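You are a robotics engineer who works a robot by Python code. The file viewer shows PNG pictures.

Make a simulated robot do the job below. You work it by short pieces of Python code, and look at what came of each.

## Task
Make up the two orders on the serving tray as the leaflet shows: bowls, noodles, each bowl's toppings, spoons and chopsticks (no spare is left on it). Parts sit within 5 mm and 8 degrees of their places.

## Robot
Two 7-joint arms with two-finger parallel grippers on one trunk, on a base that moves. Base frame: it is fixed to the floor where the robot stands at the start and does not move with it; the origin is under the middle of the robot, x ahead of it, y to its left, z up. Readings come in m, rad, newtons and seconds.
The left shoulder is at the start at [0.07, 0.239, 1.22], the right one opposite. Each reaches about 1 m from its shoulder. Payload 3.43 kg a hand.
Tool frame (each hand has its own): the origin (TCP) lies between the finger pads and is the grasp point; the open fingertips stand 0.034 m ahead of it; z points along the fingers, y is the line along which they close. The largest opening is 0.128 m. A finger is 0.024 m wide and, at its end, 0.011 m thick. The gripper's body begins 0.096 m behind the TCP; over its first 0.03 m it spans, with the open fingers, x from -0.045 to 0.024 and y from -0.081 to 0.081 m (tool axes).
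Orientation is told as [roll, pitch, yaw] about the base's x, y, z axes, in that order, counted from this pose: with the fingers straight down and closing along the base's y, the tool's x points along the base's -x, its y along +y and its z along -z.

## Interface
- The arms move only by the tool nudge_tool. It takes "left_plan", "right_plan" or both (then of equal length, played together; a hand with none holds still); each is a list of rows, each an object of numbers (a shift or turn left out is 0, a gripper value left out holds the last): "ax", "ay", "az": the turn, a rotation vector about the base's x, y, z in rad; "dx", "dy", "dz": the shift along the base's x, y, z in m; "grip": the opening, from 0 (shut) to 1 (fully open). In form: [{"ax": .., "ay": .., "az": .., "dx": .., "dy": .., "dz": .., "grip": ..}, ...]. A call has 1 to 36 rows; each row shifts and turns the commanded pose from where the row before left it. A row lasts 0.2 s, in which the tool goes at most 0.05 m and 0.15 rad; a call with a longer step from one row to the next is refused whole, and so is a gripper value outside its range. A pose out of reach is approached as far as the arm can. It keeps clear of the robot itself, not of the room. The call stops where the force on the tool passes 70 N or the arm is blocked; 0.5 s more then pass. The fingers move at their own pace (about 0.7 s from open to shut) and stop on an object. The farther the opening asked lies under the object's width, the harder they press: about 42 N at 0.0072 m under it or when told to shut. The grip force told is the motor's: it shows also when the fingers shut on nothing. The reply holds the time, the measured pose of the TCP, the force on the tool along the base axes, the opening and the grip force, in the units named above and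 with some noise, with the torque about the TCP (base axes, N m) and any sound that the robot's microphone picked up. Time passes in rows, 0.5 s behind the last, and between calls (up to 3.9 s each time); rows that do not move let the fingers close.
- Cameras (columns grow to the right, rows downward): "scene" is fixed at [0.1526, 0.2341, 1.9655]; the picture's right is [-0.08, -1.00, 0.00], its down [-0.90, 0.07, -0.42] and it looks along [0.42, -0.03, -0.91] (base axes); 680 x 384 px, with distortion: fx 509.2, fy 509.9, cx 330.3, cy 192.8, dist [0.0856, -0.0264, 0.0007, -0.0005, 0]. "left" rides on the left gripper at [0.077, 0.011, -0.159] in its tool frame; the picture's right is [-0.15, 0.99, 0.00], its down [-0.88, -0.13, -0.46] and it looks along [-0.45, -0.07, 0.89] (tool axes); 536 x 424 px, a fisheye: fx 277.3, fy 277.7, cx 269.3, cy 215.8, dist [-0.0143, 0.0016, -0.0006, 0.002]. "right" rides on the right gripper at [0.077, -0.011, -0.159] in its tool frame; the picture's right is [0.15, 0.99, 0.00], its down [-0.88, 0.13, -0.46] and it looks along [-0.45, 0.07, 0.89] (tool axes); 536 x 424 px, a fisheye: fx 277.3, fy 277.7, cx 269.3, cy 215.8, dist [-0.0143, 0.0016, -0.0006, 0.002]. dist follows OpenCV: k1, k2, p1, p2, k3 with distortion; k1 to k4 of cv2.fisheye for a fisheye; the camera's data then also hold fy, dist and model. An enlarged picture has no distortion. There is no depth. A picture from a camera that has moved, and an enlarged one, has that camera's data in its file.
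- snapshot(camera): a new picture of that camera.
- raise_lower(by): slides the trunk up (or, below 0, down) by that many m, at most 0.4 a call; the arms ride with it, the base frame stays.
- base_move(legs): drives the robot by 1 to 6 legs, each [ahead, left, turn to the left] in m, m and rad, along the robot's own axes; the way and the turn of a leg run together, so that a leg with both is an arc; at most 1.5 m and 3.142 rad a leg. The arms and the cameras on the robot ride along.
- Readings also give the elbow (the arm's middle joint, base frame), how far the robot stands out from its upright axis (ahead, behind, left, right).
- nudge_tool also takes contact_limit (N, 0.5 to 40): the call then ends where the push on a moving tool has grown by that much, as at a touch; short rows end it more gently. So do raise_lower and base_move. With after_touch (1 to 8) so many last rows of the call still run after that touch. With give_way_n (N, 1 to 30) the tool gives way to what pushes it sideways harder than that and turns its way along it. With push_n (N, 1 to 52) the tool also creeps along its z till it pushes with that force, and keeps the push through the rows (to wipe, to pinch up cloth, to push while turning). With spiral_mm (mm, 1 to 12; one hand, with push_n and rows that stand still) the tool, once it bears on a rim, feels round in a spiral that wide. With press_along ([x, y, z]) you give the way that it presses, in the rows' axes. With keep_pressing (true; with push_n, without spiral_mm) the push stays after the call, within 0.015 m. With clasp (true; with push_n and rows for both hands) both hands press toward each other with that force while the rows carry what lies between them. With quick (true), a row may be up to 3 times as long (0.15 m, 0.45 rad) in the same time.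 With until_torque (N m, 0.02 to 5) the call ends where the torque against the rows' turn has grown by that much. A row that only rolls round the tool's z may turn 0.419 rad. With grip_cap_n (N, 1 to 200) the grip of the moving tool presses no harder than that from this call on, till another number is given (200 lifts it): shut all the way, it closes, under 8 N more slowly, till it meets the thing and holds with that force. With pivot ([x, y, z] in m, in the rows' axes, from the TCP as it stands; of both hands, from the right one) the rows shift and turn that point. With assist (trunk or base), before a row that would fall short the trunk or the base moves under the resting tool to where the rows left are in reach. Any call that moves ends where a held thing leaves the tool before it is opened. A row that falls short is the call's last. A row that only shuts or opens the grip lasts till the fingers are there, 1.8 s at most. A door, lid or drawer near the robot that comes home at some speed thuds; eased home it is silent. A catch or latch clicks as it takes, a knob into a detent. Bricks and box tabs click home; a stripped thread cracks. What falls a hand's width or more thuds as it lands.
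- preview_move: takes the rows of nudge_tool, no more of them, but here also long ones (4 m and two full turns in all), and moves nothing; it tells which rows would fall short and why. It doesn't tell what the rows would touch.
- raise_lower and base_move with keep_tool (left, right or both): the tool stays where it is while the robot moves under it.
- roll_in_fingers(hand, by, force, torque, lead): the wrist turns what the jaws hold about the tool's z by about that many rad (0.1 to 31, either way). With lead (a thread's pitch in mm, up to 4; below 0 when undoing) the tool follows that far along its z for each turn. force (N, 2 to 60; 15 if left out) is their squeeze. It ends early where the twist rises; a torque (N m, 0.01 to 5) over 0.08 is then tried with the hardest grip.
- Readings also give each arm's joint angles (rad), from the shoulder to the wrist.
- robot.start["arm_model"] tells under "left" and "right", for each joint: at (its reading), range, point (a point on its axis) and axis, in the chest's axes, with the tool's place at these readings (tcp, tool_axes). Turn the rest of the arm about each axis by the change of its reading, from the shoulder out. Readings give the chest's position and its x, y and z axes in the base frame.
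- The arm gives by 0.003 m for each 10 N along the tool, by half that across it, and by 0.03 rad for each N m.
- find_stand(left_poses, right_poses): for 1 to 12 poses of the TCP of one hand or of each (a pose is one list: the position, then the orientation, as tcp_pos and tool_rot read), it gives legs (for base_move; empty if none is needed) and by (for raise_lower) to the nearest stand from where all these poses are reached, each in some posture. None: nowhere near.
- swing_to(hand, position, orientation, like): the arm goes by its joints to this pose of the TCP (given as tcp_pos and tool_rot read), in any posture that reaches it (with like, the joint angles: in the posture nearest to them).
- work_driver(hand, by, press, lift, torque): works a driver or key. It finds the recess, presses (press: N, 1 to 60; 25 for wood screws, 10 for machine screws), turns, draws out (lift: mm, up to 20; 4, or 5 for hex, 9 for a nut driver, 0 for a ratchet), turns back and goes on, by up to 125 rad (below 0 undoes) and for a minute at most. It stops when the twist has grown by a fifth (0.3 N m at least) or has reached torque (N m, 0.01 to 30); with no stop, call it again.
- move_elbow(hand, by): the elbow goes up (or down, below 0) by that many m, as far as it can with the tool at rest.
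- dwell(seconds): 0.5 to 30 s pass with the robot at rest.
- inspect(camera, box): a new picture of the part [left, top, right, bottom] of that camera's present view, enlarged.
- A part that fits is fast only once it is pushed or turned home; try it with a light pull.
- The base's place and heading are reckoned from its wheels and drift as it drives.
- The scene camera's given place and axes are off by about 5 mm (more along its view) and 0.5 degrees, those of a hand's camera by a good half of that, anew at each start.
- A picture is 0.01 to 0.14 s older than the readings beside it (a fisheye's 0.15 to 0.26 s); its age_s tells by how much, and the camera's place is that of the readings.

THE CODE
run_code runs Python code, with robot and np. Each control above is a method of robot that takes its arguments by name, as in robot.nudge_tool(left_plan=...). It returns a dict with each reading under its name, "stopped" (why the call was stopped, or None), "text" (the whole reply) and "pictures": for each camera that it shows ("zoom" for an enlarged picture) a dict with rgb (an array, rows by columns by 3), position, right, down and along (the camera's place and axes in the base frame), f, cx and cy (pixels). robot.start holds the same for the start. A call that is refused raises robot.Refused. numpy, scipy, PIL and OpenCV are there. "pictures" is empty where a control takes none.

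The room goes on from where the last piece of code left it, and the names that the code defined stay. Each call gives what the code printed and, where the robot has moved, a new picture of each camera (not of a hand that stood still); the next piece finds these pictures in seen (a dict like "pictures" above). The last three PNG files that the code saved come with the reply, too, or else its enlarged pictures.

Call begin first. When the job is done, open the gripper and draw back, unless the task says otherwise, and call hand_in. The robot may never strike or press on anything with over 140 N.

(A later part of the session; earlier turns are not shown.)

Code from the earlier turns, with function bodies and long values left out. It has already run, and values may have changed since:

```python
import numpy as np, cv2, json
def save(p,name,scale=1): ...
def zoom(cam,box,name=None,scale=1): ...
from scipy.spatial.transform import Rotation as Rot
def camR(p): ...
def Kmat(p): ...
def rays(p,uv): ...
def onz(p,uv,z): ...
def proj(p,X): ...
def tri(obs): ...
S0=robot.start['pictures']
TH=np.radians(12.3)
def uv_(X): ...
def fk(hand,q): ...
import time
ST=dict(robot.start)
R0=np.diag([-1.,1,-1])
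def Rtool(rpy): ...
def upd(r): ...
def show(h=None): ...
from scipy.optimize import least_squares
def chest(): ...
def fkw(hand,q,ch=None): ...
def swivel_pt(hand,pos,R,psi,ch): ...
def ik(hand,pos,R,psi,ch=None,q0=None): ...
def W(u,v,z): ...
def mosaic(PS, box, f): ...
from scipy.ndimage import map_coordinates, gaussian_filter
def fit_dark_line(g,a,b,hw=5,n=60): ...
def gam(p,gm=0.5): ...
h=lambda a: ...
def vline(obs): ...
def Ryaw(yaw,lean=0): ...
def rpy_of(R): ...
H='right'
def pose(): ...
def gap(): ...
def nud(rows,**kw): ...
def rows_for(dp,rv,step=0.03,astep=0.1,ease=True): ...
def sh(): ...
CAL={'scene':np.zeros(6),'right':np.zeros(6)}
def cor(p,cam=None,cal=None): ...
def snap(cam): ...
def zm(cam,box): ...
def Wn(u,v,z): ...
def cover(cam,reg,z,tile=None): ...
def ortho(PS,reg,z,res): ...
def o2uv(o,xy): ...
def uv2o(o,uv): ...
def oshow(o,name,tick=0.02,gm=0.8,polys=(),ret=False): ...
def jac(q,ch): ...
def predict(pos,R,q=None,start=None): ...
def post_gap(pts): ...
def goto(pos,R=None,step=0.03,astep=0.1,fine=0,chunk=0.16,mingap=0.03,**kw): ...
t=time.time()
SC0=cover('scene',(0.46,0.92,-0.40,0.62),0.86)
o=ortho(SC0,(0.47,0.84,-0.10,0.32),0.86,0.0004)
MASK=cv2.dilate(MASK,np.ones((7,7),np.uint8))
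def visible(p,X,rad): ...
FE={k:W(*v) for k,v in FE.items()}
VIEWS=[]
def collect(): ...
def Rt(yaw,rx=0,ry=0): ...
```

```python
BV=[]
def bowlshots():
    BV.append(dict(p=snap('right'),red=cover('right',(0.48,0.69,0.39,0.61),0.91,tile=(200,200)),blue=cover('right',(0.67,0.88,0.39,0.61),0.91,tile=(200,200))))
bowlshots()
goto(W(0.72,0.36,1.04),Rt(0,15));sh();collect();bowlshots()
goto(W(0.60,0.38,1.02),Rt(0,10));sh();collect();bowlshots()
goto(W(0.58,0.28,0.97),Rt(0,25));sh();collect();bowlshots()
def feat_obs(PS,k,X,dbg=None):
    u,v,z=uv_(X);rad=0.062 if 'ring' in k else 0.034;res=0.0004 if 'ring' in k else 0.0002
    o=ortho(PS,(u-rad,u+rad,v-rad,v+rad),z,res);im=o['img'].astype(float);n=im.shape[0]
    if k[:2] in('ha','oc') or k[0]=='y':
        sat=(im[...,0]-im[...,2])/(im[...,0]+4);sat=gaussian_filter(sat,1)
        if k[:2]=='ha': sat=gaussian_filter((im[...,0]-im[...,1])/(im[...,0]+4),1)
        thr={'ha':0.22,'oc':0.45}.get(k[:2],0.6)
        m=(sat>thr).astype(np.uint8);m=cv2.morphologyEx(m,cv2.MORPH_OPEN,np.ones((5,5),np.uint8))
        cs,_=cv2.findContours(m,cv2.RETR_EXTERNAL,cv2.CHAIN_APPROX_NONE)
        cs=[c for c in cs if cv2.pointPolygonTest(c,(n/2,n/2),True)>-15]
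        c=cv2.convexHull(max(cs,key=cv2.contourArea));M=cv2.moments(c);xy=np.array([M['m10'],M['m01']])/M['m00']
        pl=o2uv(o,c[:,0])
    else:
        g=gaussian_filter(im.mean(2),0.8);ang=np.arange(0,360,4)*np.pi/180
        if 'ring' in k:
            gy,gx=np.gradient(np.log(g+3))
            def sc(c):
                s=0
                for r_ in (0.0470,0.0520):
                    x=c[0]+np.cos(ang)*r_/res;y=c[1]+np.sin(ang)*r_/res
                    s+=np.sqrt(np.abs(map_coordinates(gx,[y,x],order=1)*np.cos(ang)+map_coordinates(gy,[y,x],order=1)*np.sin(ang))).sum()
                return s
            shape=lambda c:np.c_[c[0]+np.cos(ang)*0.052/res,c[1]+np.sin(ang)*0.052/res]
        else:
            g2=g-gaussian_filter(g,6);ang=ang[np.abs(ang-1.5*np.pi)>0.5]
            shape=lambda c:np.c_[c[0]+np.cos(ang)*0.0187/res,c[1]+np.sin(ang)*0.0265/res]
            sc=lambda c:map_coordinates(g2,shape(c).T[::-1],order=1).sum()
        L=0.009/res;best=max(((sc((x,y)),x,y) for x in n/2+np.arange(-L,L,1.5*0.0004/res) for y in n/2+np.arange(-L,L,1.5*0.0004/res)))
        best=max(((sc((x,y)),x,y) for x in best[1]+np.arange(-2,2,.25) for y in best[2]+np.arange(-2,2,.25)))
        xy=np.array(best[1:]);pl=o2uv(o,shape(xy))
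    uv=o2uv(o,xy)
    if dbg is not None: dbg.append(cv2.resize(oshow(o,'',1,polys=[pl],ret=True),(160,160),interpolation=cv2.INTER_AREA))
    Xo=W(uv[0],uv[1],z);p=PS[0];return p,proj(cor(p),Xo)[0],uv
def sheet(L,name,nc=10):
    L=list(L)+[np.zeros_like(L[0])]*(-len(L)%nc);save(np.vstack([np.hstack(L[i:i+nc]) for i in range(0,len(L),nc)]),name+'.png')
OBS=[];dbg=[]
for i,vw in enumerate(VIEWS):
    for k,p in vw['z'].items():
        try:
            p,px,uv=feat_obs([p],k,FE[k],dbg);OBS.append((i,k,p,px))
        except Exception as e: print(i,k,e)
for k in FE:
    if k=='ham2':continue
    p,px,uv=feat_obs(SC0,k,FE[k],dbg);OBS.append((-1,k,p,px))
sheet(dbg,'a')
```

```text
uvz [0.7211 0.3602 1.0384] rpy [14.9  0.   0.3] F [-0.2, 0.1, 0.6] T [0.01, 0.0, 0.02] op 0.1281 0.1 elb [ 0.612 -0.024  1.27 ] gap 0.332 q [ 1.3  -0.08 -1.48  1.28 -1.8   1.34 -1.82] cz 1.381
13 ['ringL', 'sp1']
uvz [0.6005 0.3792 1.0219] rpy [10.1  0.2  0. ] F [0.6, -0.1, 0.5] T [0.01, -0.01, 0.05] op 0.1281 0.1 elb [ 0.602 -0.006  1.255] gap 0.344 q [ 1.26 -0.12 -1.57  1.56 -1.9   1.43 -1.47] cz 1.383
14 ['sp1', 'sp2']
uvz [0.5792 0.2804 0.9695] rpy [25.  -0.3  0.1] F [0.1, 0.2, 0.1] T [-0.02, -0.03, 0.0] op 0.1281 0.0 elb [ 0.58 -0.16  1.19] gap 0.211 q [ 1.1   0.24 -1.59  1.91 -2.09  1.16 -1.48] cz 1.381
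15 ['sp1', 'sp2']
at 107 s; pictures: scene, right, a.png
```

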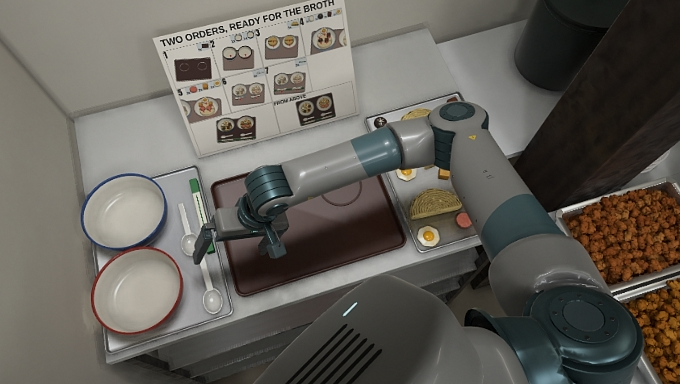

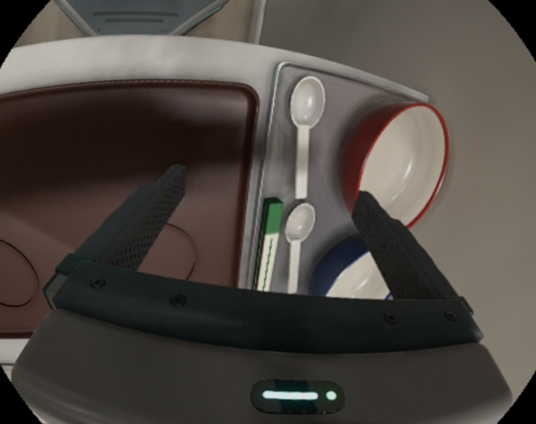

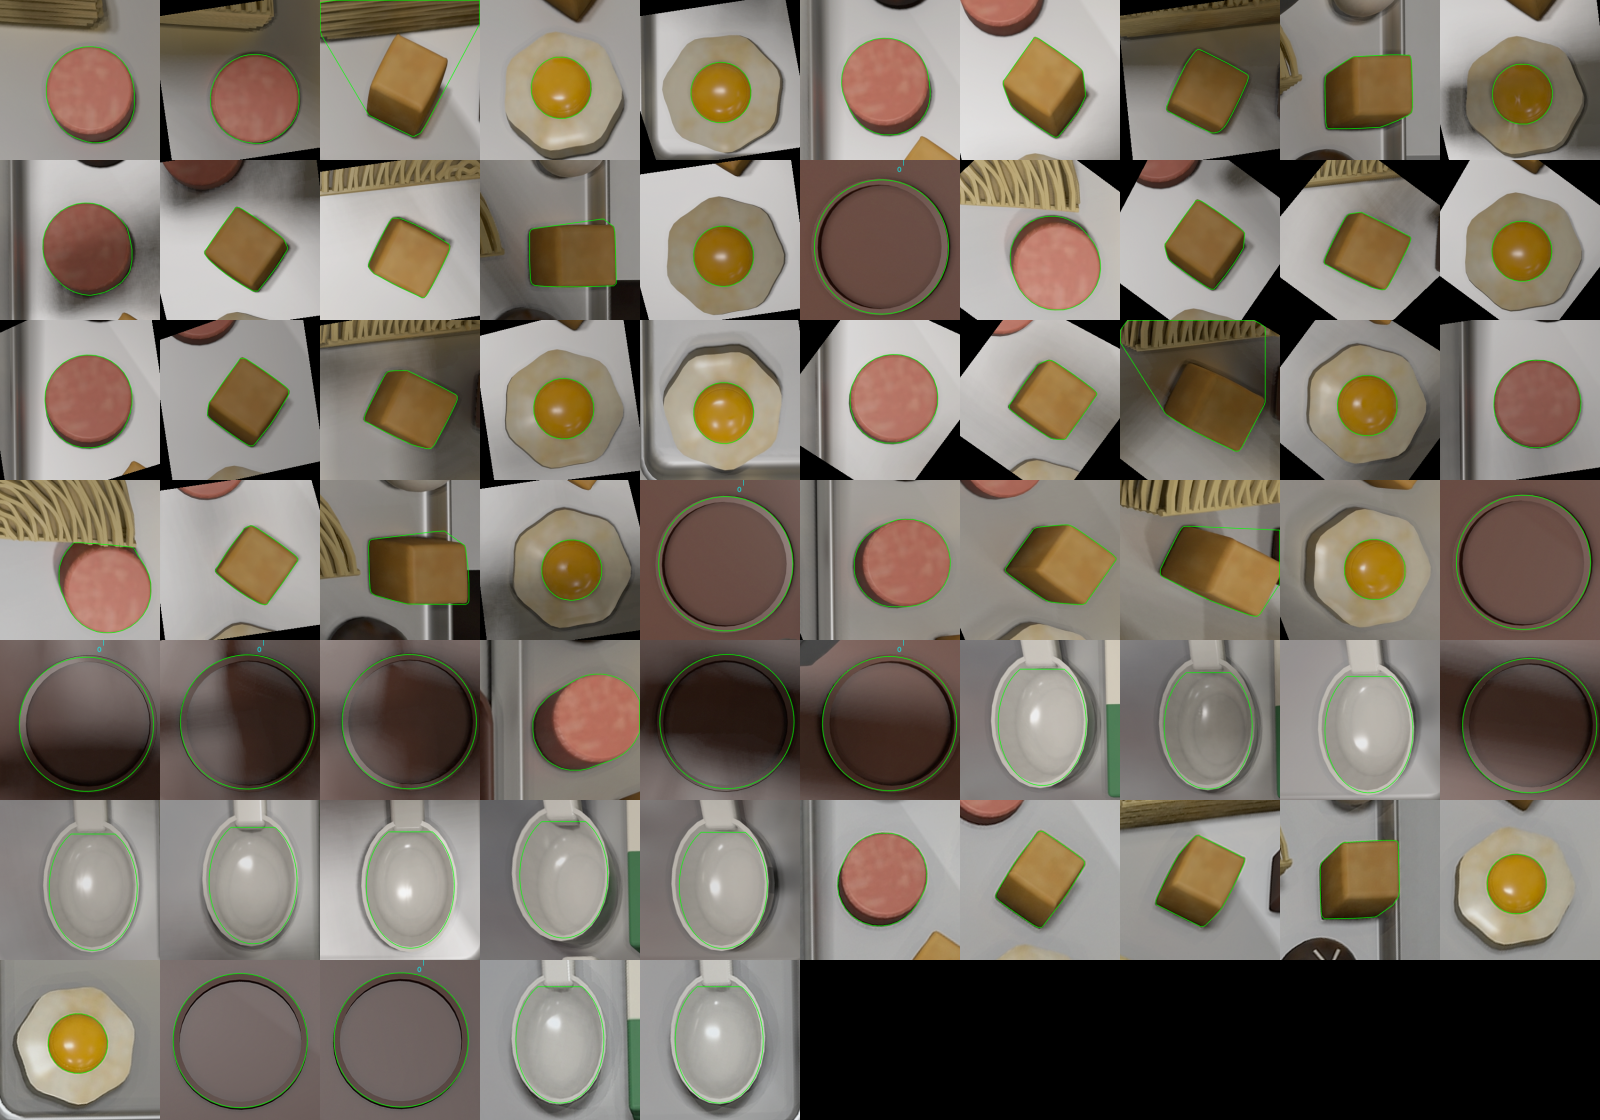

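```python
from scipy.optimize import minimize
def refine_sp(PS,k,X,uv0,dbg):
    u,v,z=uv_(X);rad=0.036;res=0.0002
    o=ortho(PS,(u-rad,u+rad,v-rad,v+rad),z,res);g=gaussian_filter(o['img'].astype(float).mean(2),2);g2=g-gaussian_filter(g,8)
    ang=np.arange(0,360,4)*np.pi/180;ang=ang[np.abs(ang-1.5*np.pi)>0.55];c0=uv2o(o,uv0)
    shape=lambda c:np.c_[c[0]+np.cos(ang)*c[2]*0.0187/res,c[1]+np.sin(ang)*c[2]*0.0265/res]
    sc=lambda c:-np.clip(map_coordinates(g2,shape(c).T[::-1],order=1),-8,8).sum()
    b=min((sc((x,y,s)),x,y,s) for x in c0[0]+np.arange(-12,13,2) for y in c0[1]+np.arange(-12,13,2) for s in np.arange(0.98,1.1,0.02))
    c=minimize(sc,b[1:],method='Nelder-Mead',options=dict(initial_simplex=np.array(b[1:])+np.r_[[[0,0,0]],np.diag([1,1,.01])])).x
    dbg.append(cv2.resize(oshow(o,'',1,polys=[o2uv(o,shape(c))],ret=True),(200,200),interpolation=cv2.INTER_AREA))
    uv=o2uv(o,c[:2]);return proj(cor(PS[0]),W(uv[0],uv[1],z))[0]
dbg=[];OB=[]
for j,(i,k,p,px) in enumerate(OBS):
    if j in (2,27,30,37): continue
    if 'sp' in k:
        uv0=uv_(onz(cor(p),px,FE[k][2])[0])[:2];px=refine_sp(SC0 if i<0 else [p],k,FE[k],uv0,dbg)
    OB.append((i,k,p,px))
sheet(dbg,'a',5)
KS=list(FE)
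def ba(OB,useview=True):
    nv=len(VIEWS)
    def res(x,parts=False):
        cal={'right':x[:6],'scene':x[6:12]};P=x[12:12+3*len(KS)].reshape(-1,3);dv=x[12+3*len(KS):].reshape(-1,3);out=[]
        for i,k,p,px in OB:
            pc=cor(p,cal=cal[p['cam']]);X=P[KS.index(k)]-(dv[i] if i>=0 else 0)
            d=np.linalg.norm(X-pc['position']);r=rays(pc,px)[0];e=np.cross(r,X-pc['position'])
            out.append(e/(0.0008 if 'ring' in k else 0.0004))
        if parts: return np.array(out)
        return np.r_[np.ravel(out),x[:3]/0.006,x[3:6]/0.003,x[6:9]/0.012,x[9:12]/0.008,dv.ravel()/0.0005]
    x0=np.r_[np.zeros(12),np.ravel([FE[k] for k in KS]),np.zeros(3*nv)]
    s=least_squares(res,x0,loss='soft_l1',x_scale=0.001,max_nfev=25);return s.x,res(s.x,True),s
x,rs,s=ba(OB)
print('right',np.degrees(x[:3]),x[3:6]*1000);print('scene',np.degrees(x[6:9]),x[9:12]*1000)
for k,P in zip(KS,x[12:12+3*len(KS)].reshape(-1,3)): print(k,uv_(P)*1000)
print((x[12+3*len(KS):].reshape(-1,3)*1000).round(1).T)
print([(i,k,round(float(np.linalg.norm(e))*0.4,1)) for (i,k,_,_),e in zip(OB,rs)])
```

```text
right [-0.1636  0.0102  0.0525] [-1.5729  0.0033  1.5724]
scene [-0.0384  0.0871  0.2563] [ 3.8949 -1.649   3.1067]
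ham1 [ 782.8835 -133.1591  862.8586]
ham2 [ 528.1216 -232.6085  862.1786]
oc1 [ 736.5052 -153.2853  870.2434]
oc2 [ 651.6811 -233.3043  870.8319]
oc3 [ 690.3623 -348.5364  870.0002]
y1 [ 686.1064 -150.6737  867.1915]
y2 [ 515.2809 -139.6298  867.2831]
ringL [696.552  208.4716 860.1802]
ringR [698.7079  12.8607 859.1042]
sp1 [655.8322 379.3752 872.8544]
sp2 [515.5753 357.8734 871.875 ]
[[ 0.  -0.1  0.3  0.1 -0.2  0.1 -1.1  0.1  0.3 -0.1  0.  -0.6  0.3  0.   0.1 -0.1]
 [-0.  -0.1 -0.   0.4 -0.   0.1 -0.4  0.5 -0.7  0.1  0.2 -0.4  0.3  0.2 -0.  -0.2]
 [ 0.  -0.2  0.5 -0.3  0.  -0.1  0.   0.1  0.1 -0.  -0.  -0.2  0.3  0.1 -0.  -0.1]]
[(0, 'ham2', 0.0), (1, 'ham2', 0.1), (1, 'y1', 0.3), (1, 'y2', 0.1), (2, 'ham1', 0.1), (2, 'oc1', 0.1), (2, 'oc2', 0.2), (2, 'oc3', 0.4), (2, 'y1', 0.2), (3, 'ham1', 0.1), (3, 'oc1', 0.2), (3, 'oc2', 0.2), (3, 'oc3', 0.4), (3, 'y1', 0.0), (3, 'ringR', 0.2), (4, 'ham2', 0.0), (4, 'oc1', 0.0), (4, 'oc2', 0.2), (4, 'y1', 0.2), (5, 'ham1', 0.1), (5, 'oc1', 0.2), (5, 'oc2', 0.3), (5, 'y1', 0.1), (5, 'y2', 0.1), (6, 'ham1', 0.2), (6, 'oc1', 0.1), (6, 'y1', 0.3), (7, 'ham1', 0.1), (7, 'oc1', 0.3), (7, 'oc3', 0.1), (7, 'y1', 0.0), (7, 'ringR', 0.0), (8, 'ham1', 0.1), (8, 'oc1', 0.0), (8, 'y1', 0.1), (8, 'ringL', 0.2), (8, 'ringR', 0.7), (9, 'ringR', 0.2), (10, 'ringL', 0.2), (11, 'ham1', 0.0), (11, 'ringL', 0.4), (11, 'ringR', 0.2), (11, 'sp1', 0.3), (12, 'sp1', 0.4), (12, 'sp2', 0.1), (13, 'ringL', 0.6), (13, 'sp1', 0.2), (14, 'sp1', 0.2), (14, 'sp2', 0.2), (15, 'sp1', 0.0), (15, 'sp2', 0.1), (-1, 'ham1', 0.1), (-1, 'oc1', 0.2), (-1, 'oc2', 0.3), (-1, 'oc3', 0.2), (-1, 'y1', 0.1), (-1, 'y2', 0.1), (-1, 'ringL', 0.1), (-1, 'ringR', 0.4), (-1, 'sp1', 0.1), (-1, 'sp2', 0.2)]
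at 107 s; pictures: a.png
```

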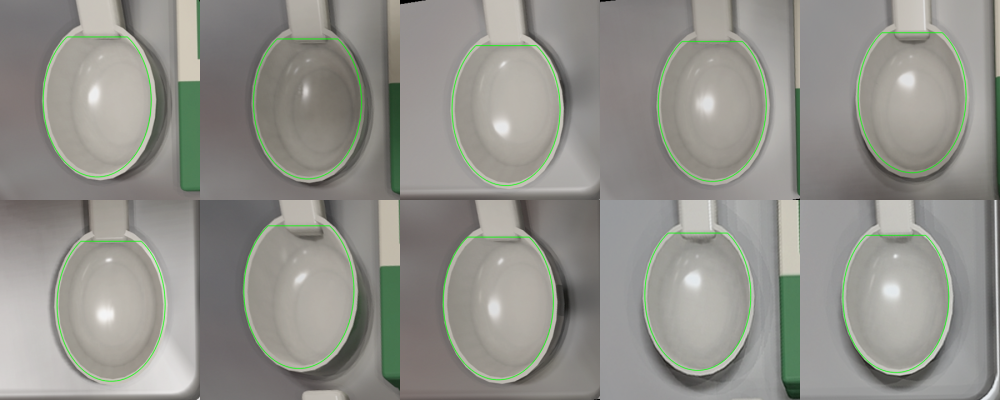

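```python
CAL['right']=x[:6].copy();CAL['scene']=x[6:12].copy()
FE={k:P for k,P in zip(KS,x[12:12+3*len(KS)].reshape(-1,3))}
def rim_pts(PS,c,z,r0=0.088,col='red',span=0.012):
    # inner edge of the coloured rim: white -> colour
    res=0.0003;reg=(c[0]-.11,c[0]+.11,c[1]-.11,c[1]+.11);o=ortho(PS,reg,z,res);im=gaussian_filter(o['img'].astype(float),(0.7,0.7,0))
    s=(im[...,0]-im[...,1])/(im.max(2)+8) if col=='red' else (im[...,2]-im[...,0])/(im.max(2)+8)
    out=[];rr=np.arange(r0-span,r0+span,0.0001)
    for a in np.arange(0,6.28,0.05):
        uv=np.c_[c[0]+rr*np.cos(a),c[1]+rr*np.sin(a)];xy=uv2o(o,uv);v=map_coordinates(s,xy.T[::-1],order=1);b=map_coordinates(im.mean(2),xy.T[::-1],order=1)
        i=np.argmax(v>0.28)
        if i>15 and v[i:i+12].min()>0.27 and b[i-15]>70: out.append(uv[i])
    out=np.array(out);return o,out
def fit_rim(sets,c,z,col,r=None,fixz=False,span=0.012):
    RY=[]
    for PS in sets:
        o,uv=rim_pts(PS,c,z,0.086,col,span)
        if len(uv)<10: continue
        O=cor(PS[0])['position'];X=Wn(uv[:,0],uv[:,1],z);RY.append((uv_(O),uv_(X)-uv_(O)))
    def res(y):
        zz=z if fixz else y[2];out=[]
        for O,D in RY:
            P=O+D*((zz-O[2])/D[:,2])[:,None];out.append(np.hypot(P[:,0]-y[0],P[:,1]-y[1])-(r or y[3]))
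        return np.concatenate(out)
    s=least_squares(res,[c[0],c[1],z,0.086],loss='cauchy',f_scale=0.0004,x_scale=0.001);e=res(s.x)
    return s.x,np.median(np.abs(e)),[len(D) for O,D in RY]
BOWL={}
for col,c in (('red',(0.57,0.495)),('blue',(0.755,0.497))):
    y,e,n=fit_rim([b[col] for b in BV]+[SC0],c,0.925,col);y,e,n=fit_rim([b[col] for b in BV]+[SC0],y[:2],y[2],col);print(col,y,e,n);BOWL[col]=y
pz=zm('right',[325,80,470,250]);save(gam(pz,0.7),'a.png',2)
c=BOWL['red'];o=ortho(BV[2]['red'],(c[0]-.11,c[0]+.11,c[1]-.11,c[1]+.11),0.868,0.00025);oshow(o,'b',gm=1.3)
```

```text
red [0.5721 0.491  0.9179 0.0855] 0.0005327957635901381 [126, 126, 107, 90, 126]
blue [0.7552 0.4928 0.9194 0.0853] 0.0005975499610374191 [100, 109, 51, 21, 126]
at 107 s; pictures: a.png, b.png
```

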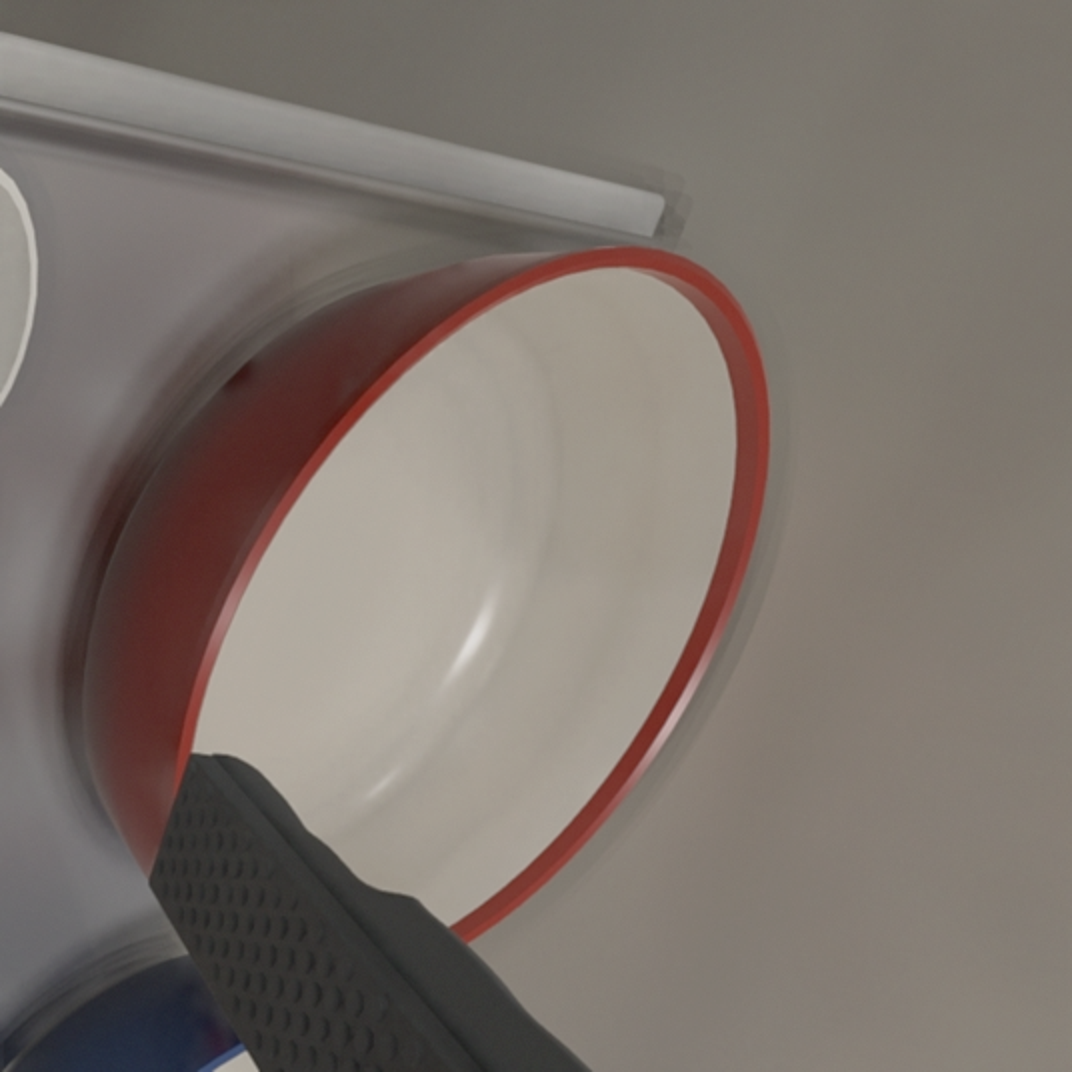

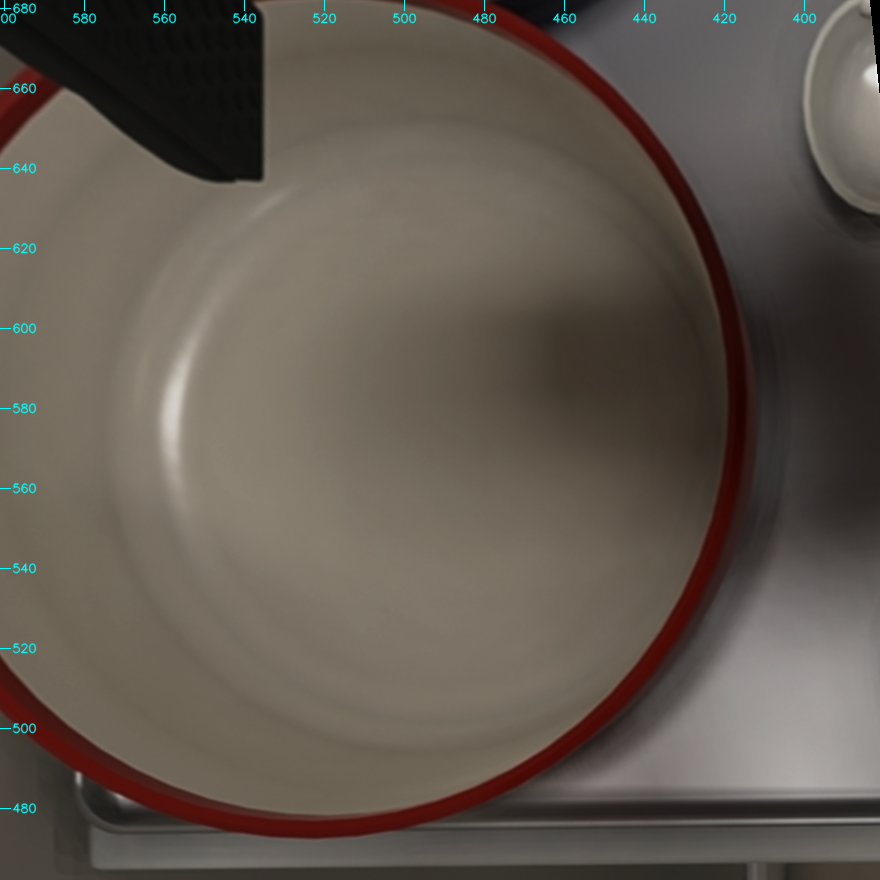

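```python
pc=cor(pz);pts=np.array([(545,253),(460,265),(400,280),(340,298),(290,327),(240,368),(190,420),(140,490),(105,570),(85,660),(88,720),(110,790),(145,860),(640,246),(740,320),(770,420)])/2
c=BOWL['red']
for z in np.arange(0.858,0.928,0.005):
    P=uv_(onz(pc,pts,z));r_=np.hypot(P[:,0]-c[0],P[:,1]-c[1]);print(round(z,3),(r_*1000).round(1))
goto(W(0.60,0.13,0.95),Rt(0));nud([dict(grip=0.15)])
goto(W(0.60,0.13,0.903),fine=2);sh()
r=nud([dict(dz=-0.001)]*20,contact_limit=3);sh()
upd(robot.dwell(seconds=0.5));sh()
```

```text
0.858 [104.9  87.2  78.4  73.5  69.7  66.5  64.6  64.   63.6  65.1  66.5  71.   84.7 131.9 171.1 197.3]
0.863 [101.3  85.5  78.2  74.7  72.   69.8  68.7  68.6  68.2  68.9  69.3  71.9  83.1 126.5 163.4 188.3]
0.868 [ 98.   84.2  78.4  76.3  74.7  73.3  72.9  73.2  72.8  72.9  72.4  73.2  81.9 121.3 155.8 179.3]
0.873 [ 95.   83.4  79.   78.2  77.6  77.   77.2  77.9  77.4  77.   75.7  74.9  81.1 116.4 148.3 170.5]
0.878 [ 92.5  83.   80.1  80.5  80.7  80.8  81.6  82.5  82.   81.1  79.2  76.9  80.9 111.8 141.  161.6]
0.883 [ 90.5  83.1  81.5  83.1  84.   84.8  86.   87.1  86.7  85.3  82.8  79.3  81.1 107.5 133.9 152.9]
0.888 [ 88.9  83.6  83.4  86.   87.5  88.8  90.4  91.8  91.3  89.6  86.7  82.1  81.8 103.6 127.  144.3]
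0.893 [ 87.9  84.6  85.6  89.1  91.2  93.   94.9  96.5  96.   94.   90.6  85.1  83.  100.1 120.3 135.8]
0.898 [ 87.3  86.1  88.1  92.4  95.   97.2  99.4 101.1 100.6  98.4  94.7  88.3  84.6  97.1 113.8 127.4]
0.903 [ 87.3  88.   91.   95.9  99.  101.5 103.9 105.8 105.3 102.8  98.8  91.8  86.6  94.5 107.8 119.2]
0.908 [ 87.9  90.3  94.1  99.6 103.1 105.9 108.5 110.4 109.9 107.3 103.1  95.5  89.   92.6 102.1 111.3]
0.913 [ 88.9  92.9  97.5 103.5 107.3 110.3 113.1 115.1 114.6 111.9 107.4  99.4  91.8  91.2  96.8 103.6]
0.918 [ 90.5  95.9 101.1 107.5 111.5 114.8 117.7 119.8 119.3 116.4 111.8 103.4  94.9  90.5  92.1  96.2]
0.923 [ 92.6  99.2 105.  111.6 115.9 119.3 122.3 124.4 123.9 121.  116.3 107.6  98.3  90.4  88.1  89.3]
0.928 [ 95.1 102.7 109.  115.9 120.3 123.8 126.9 129.1 128.6 125.6 120.8 111.9 101.9  90.9  84.7  82.9]
uvz [0.6009 0.1304 0.9023] rpy [ 0.1  0.1 -0.3] F [-0.2, 0.1, -0.7] T [-0.02, 0.02, 0.02] op 0.019 0.0 elb [ 0.579 -0.199  1.215] gap 0.169 q [ 1.16  0.34 -1.75  1.86 -2.04  1.39 -1.54] cz 1.381
STOPPED: stopped in row 18 (right hand): the force on the tool changed by as much as was asked; the commanded pose now lies on the row's line, as far along as the tool got
uvz [0.6004 0.1307 0.8875] rpy [ 0.1  0.1 -0.3] F [0.1, 0.2, 0.2] T [-0.05, -0.03, 0.02] op 0.019 0.0 elb [ 0.577 -0.2    1.208] gap 0.170 q [ 1.14  0.34 -1.77  1.84 -2.06  1.37 -1.55] cz 1.381
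uvz [0.6002 0.1306 0.8875] rpy [ 0.1  0.1 -0.3] F [0.6, -0.5, -0.4] T [-0.01, -0.04, 0.0] op 0.019 0.0 elb [ 0.572 -0.199  1.206] gap 0.170 q [ 1.14  0.34 -1.76  1.84 -2.06  1.37 -1.55] cz 1.381
at 118 s; pictures: scene, right
```

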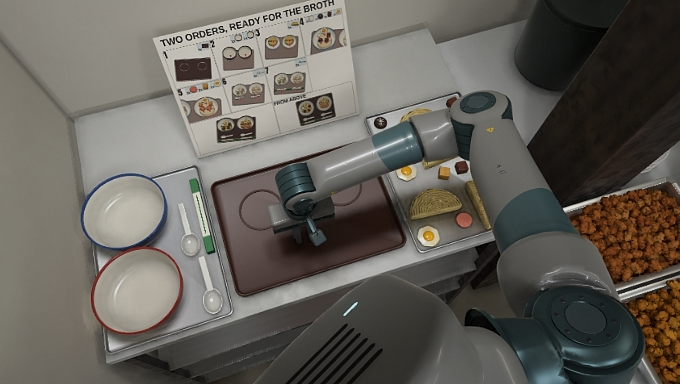

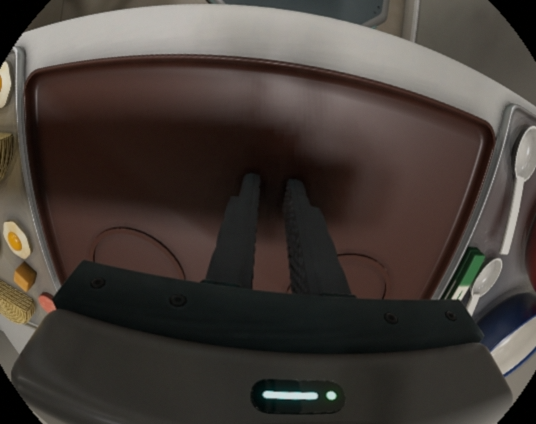

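```python
goto(W(0.60,0.13,0.894));sh()
for i in range(9):
    r=nud([dict(dz=-0.001),{},{},{}]);print(round(ST['right_tcp_pos'][2],4),ST['right_ft_force'])
    if ST['right_ft_force'][2]>4: break
pf=zm('right',[225,145,325,245]);save(gam(pf,0.5),'a.png',2)
p,R=pose()
tips=[p+R@np.array([sx*0.012,sy*ST['right_opening']/2,0.034]) for sx in(1,-1) for sy in (1,-1)]
print(proj(cor(pf),tips)*2)
goto(W(0.60,0.13,0.93));nud([dict(grip=1.0)])
pf2=zm('right',[150,140,220,210]);save(gam(pf2,0.5),'b.png',2)
pf3=zm('right',[330,160,400,230]);save(gam(pf3,0.5),'c.png',2)
p,R=pose()
tips=[p+R@np.array([sx*0.012,sy*ST['right_opening']/2,0.034]) for sx in(1,-1) for sy in (1,-1)]
print(proj(cor(pf2),tips)*2,proj(cor(pf3),tips)*2)
```

```text
uvz [0.5995 0.1296 0.8946] rpy [ 0.1  0.1 -0.3] F [0.5, -0.2, 0.5] T [-0.01, 0.01, 0.0] op 0.019 0.0 elb [ 0.578 -0.202  1.208] gap 0.169 q [ 1.15  0.34 -1.76  1.85 -2.05  1.38 -1.54] cz 1.381
0.8932 [-0.3, 0.5, 0.2]
0.8934 [-0.5, 0.1, 0.2]
0.8918 [0.0, -0.7, 0.1]
0.8911 [0.2, -0.1, 0.1]
0.8889 [-0.9, 0.2, -0.2]
0.8889 [0.7, -0.7, 0.0]
0.8883 [1.0, 0.6, 1.1]
0.8883 [1.5, 1.4, 2.0]
0.8883 [0.1, 0.9, 7.9]
[[637.08   367.4092]
 [369.5502 329.6423]
 [581.052  673.2323]
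 [327.0327 639.2848]]
[[2920.7568  747.4526]
 [ 632.1781  417.0187]
 [2801.0085 1121.4354]
 [ 626.4709  823.8696]] [[  377.2903   463.6554]
 [-1889.3094   136.3949]
 [  258.6921   834.0465]
 [-1894.9618   539.3386]]
at 129 s; pictures: scene, right, a.png, b.png, c.png
```

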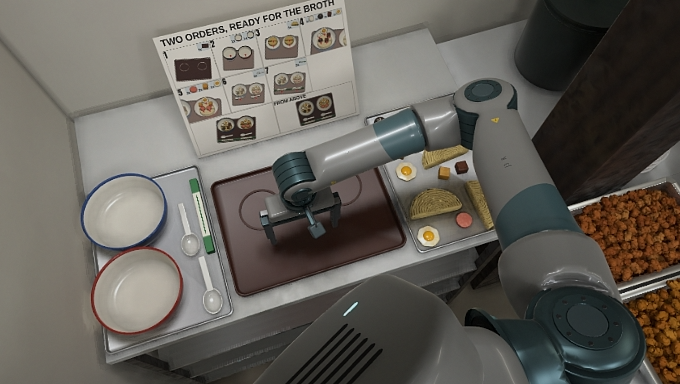

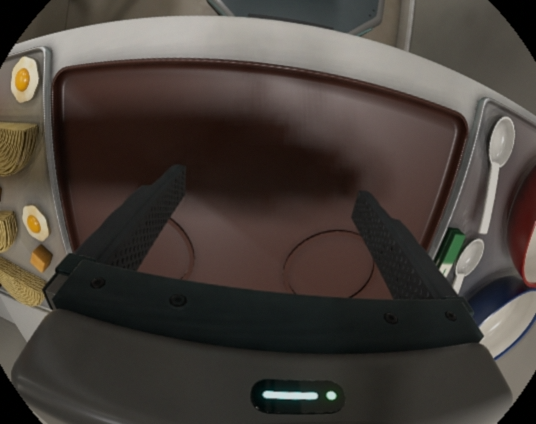

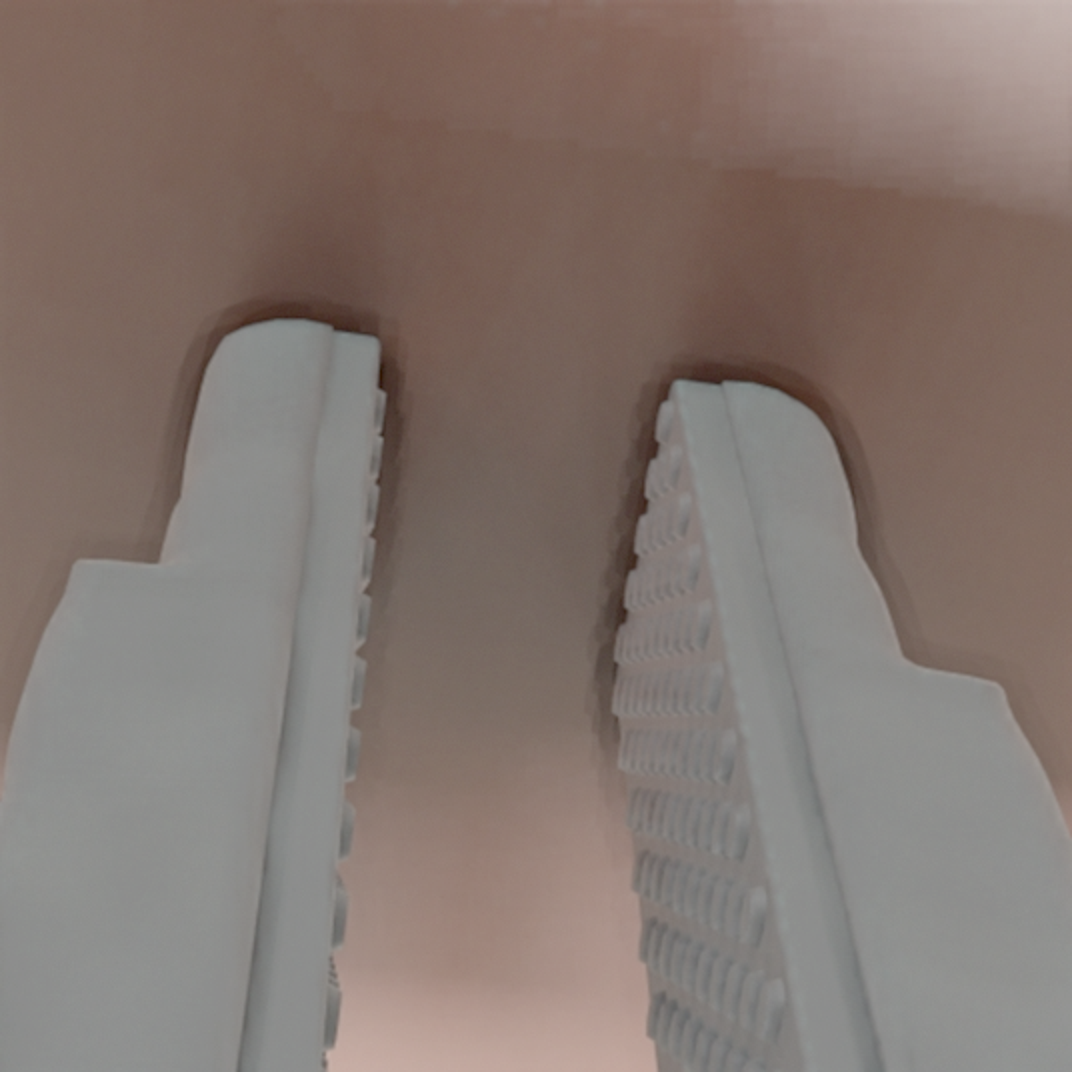

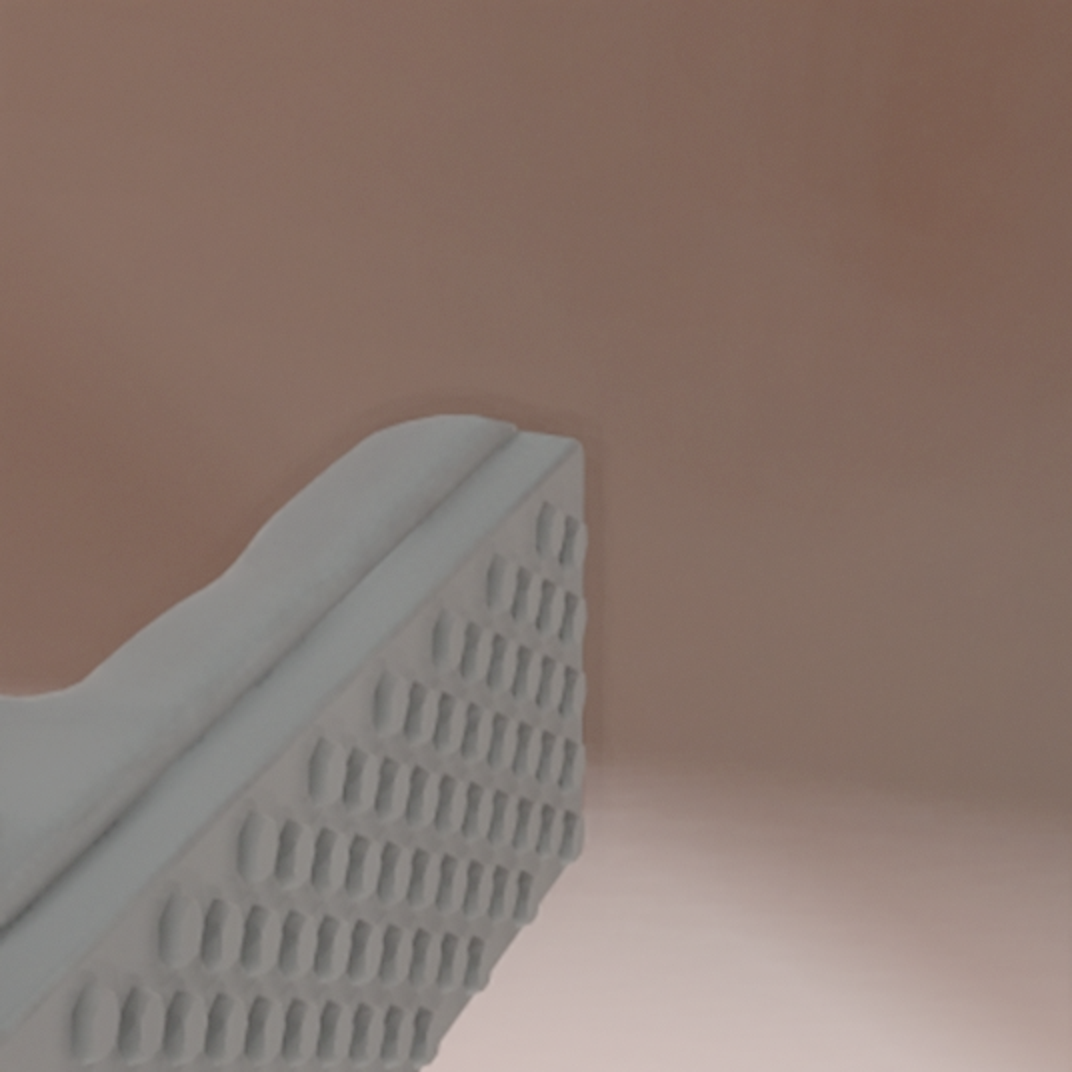

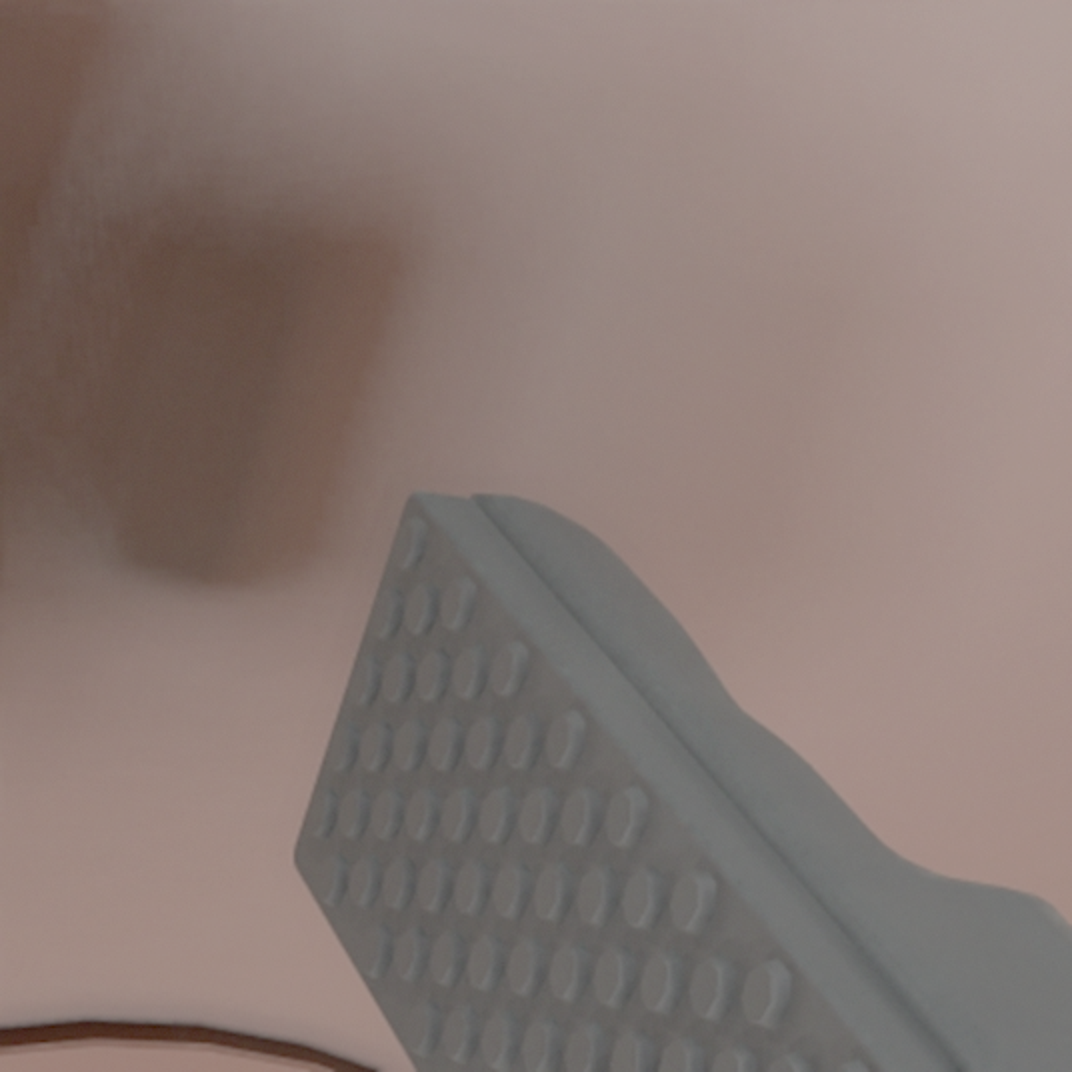

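```python
ZT=0.8544
def ba2(OB):
    nv=len(VIEWS)
    def res(x,parts=False):
        cal={'right':x[:6],'scene':x[6:12]};P=x[12:12+3*len(KS)].reshape(-1,3);dv=x[12+3*len(KS):].reshape(-1,3);out=[]
        for i,k,p,px in OB:
            pc=cor(p,cal=cal[p['cam']]);X=P[KS.index(k)]-(dv[i] if i>=0 else 0)
            r=rays(pc,px)[0];out.append(np.cross(r,X-pc['position'])/(0.0008 if 'ring' in k else 0.0004))
        if parts: return np.array(out)
        zr=(P[KS.index('ringL'),2]+P[KS.index('ringR'),2])/2
        return np.r_[np.ravel(out),x[:3]/0.006,x[3:6]/0.004,x[6:9]/0.012,x[9:12]/0.008,dv.ravel()/0.0005,(zr-0.8567)/0.0001]
    s=least_squares(res,x,loss='soft_l1',x_scale=0.001,max_nfev=25);return s.x,res(s.x,True),s
x2,rs,s2=ba2(OB);print(s.cost,s2.cost)
print('right',np.degrees(x2[:3]),x2[3:6]*1000);print('scene',np.degrees(x2[6:9]),x2[9:12]*1000)
for k,P in zip(KS,x2[12:12+3*len(KS)].reshape(-1,3)): print(k,uv_(P)*1000)
CAL['right']=x2[:6].copy();CAL['scene']=x2[6:12].copy()
FE={k:P for k,P in zip(KS,x2[12:12+3*len(KS)].reshape(-1,3))}
p0=np.array(robot.start['right_tcp_pos']);Rr=Rtool(robot.start['right_tool_rot']);c0=S0['right']
MP=Rr.T@(c0['position']-p0);MR=Rr.T@camR(c0).T;print(MP,MR)
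def intool(p):
    q=dict(p);q['position']=MP;q['right'],q['down'],q['along']=MR.T;return cor(q)
def ony(p,px,y):
    d=rays(p,px);o=p['position'];return o+d*((y-o[1])/d[:,1])[:,None]
print('open',onz(intool(pf2),h([(583,440),(585,850)]),0.0335)*1000,onz(intool(pf3),h([(412,493),(295,857)]),0.0335)*1000)
print('loaded',onz(intool(pf),h([(378,338),(675,381),(210,360),(835,440),(75,562),(1000,685)]),0.0335)*1000)
nud([dict(grip=0.15)]);pf4=zm('right',[225,145,325,245]);save(gam(pf4,0.5),'a.png',2)
```

```text
15.118970255535285 15.665841666689126
right [-0.1389  0.0238  0.0609] [-1.6934 -1.0439  3.765 ]
scene [-0.1015  0.1115  0.2575] [ 3.2099 -1.8484  4.3174]
ham1 [ 782.9362 -133.1804  860.1938]
ham2 [ 528.0453 -232.6537  859.702 ]
oc1 [ 736.5248 -153.3173  867.5981]
oc2 [ 651.6329 -233.3936  868.2072]
oc3 [ 690.3389 -348.7446  867.3305]
y1 [ 686.0918 -150.7     864.5486]
y2 [ 515.1754 -139.6442  864.6857]
ringL [696.6255 208.7589 857.1003]
ringR [698.7023  12.9415 856.3094]
sp1 [655.7492 379.8634 870.5069]
sp2 [515.5022 358.3562 869.6818]
[ 0.0783 -0.0135 -0.1587] [[ 0.1453 -0.8797 -0.4527]
 [ 0.9894  0.1293  0.0663]
 [ 0.0003 -0.4576  0.8891]]
open [[ 12.4026 -66.7562  33.5   ]
 [-11.4073 -66.602   33.5   ]] [[ 12.0119  63.5771  33.5   ]
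 [-11.2679  63.6155  33.5   ]]
loaded [[ 12.2872 -12.0023  33.5   ]
 [ 12.1673   8.7496  33.5   ]
 [  9.0396 -23.2652  33.5   ]
 [  9.501   20.5913  33.5   ]
 [ -7.4309 -31.2467  33.5   ]
 [ -7.4333  36.3555  33.5   ]]
at 130 s; pictures: scene, right, a.png
```

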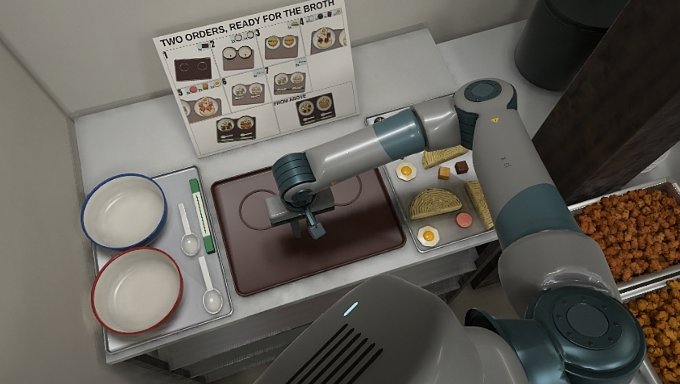

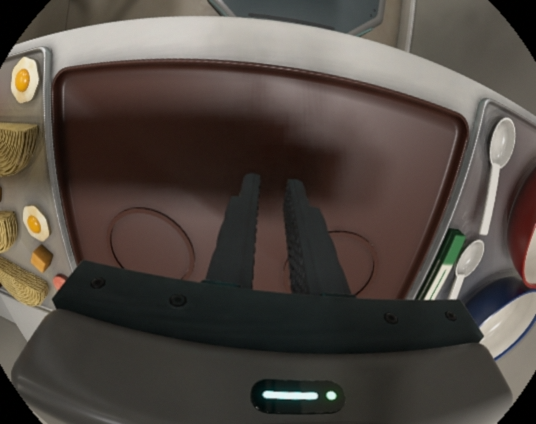

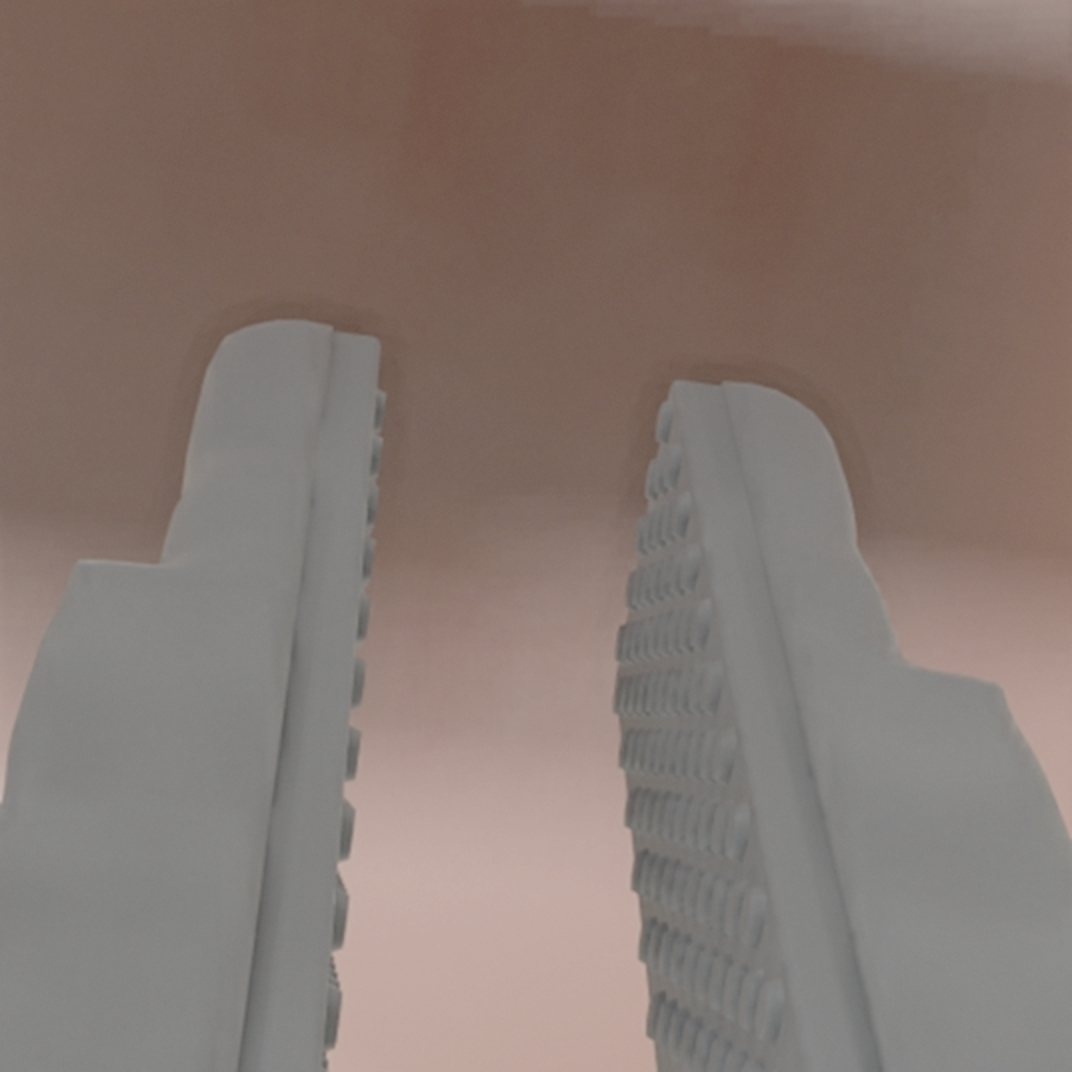

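```python
M=[]
for vw in VIEWS:
    p,R=vw['pose'];c=vw['p'];mp=R.T@(c['position']-p);mr=Rot.from_matrix(MR.T@R.T@camR(c).T).as_rotvec();M.append(mp)
    print((mp*1000).round(1),(mr*1000).round(1),uv_(c['position']-p-R@np.array([0.077,-0.011,-0.159])).round(4)*1000)
print(np.mean(M,0),np.std(M,0))
for i in range(6):
    r=upd(robot.dwell(seconds=0.5));c=snap('right');p,R=pose();print(p,ST['right_tool_rot'],c['position'],(R.T@(c['position']-p)*1000).round(1))
```

```text
[  79.   -12.7 -159.8] [ 3.8 -0.4  0.9] [-2.  -1.7  0.8]
[  77.8  -12.5 -160.5] [ 4.4 -0.7 -0.1] [-0.7 -1.5  1.5]
[  76.9  -11.1 -158.5] [ 2.8  1.1 -1.3] [ 0.1 -0.1 -0.5]
[  77.8  -12.2 -158.7] [ 2.7  0.1 -1.6] [-0.8 -1.2 -0.3]
[  77.   -12.5 -159. ] [ 3.2  0.5 -1.8] [-1. -1.  0.]
[  76.8  -11.3 -159.7] [ 3.7  1.7 -1.5] [-0.3 -0.2  0.7]
[  78.3  -11.6 -159.6] [ 2.8  3.6 -0.2] [0.5 1.3 0.6]
[  76.4  -10.9 -159.2] [ 2.9 -1.3  1.5] [-0.6 -0.1  0.2]
[  77.5  -11.6 -159.5] [3.7 0.9 1. ] [0.5 0.6 0.5]
[  75.4  -12.5 -161.4] [ 2.2  0.8 -2.3] [-1.5 -1.6  2.4]
[  75.9  -11.6 -159.8] [ 2.4 -0.1 -0.6] [-0.6 -1.1  0.8]
[  76.2  -12.3 -159.6] [2.7 1.7 0.2] [ 0.8 -1.3  0.6]
[  78.9  -11.2 -158.9] [ 0.9  0.7 -2.9] [-1.9 -0.2 -0.2]
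[  78.2  -11.5 -159.8] [ 2.4  0.  -2.4] [-1.2 -0.7  0.7]
[  78.3  -12.1 -158.3] [ 2.6  3.2 -1.8] [-1.3 -1.  -0.9]
[  78.3  -10.5 -160.5] [ 1.8 -0.3 -0.3] [-1.3 -0.2  1.6]
[ 0.0774 -0.0118 -0.1596] [0.0011 0.0006 0.0008]
[0.5575 0.2546 0.9269] [-0.002, 0.001, 0.208] [0.4835 0.227  1.0865] [  78.3  -12.  -159.5]
[0.5575 0.2546 0.9269] [-0.002, 0.001, 0.208] [0.4835 0.227  1.0865] [  78.3  -12.  -159.5]
[0.5575 0.2546 0.9268] [-0.002, 0.001, 0.208] [0.4835 0.227  1.0865] [  78.3  -12.  -159.6]
[0.5575 0.2546 0.9268] [-0.002, 0.001, 0.208] [0.4835 0.227  1.0865] [  78.3  -12.  -159.6]
[0.5575 0.2546 0.9268] [-0.002, 0.001, 0.208] [0.4835 0.227  1.0865] [  78.3  -12.  -159.6]
[0.5575 0.2546 0.9268] [-0.002, 0.001, 0.208] [0.4835 0.227  1.0864] [  78.3  -12.  -159.5]
at 133 s; pictures: scene
```

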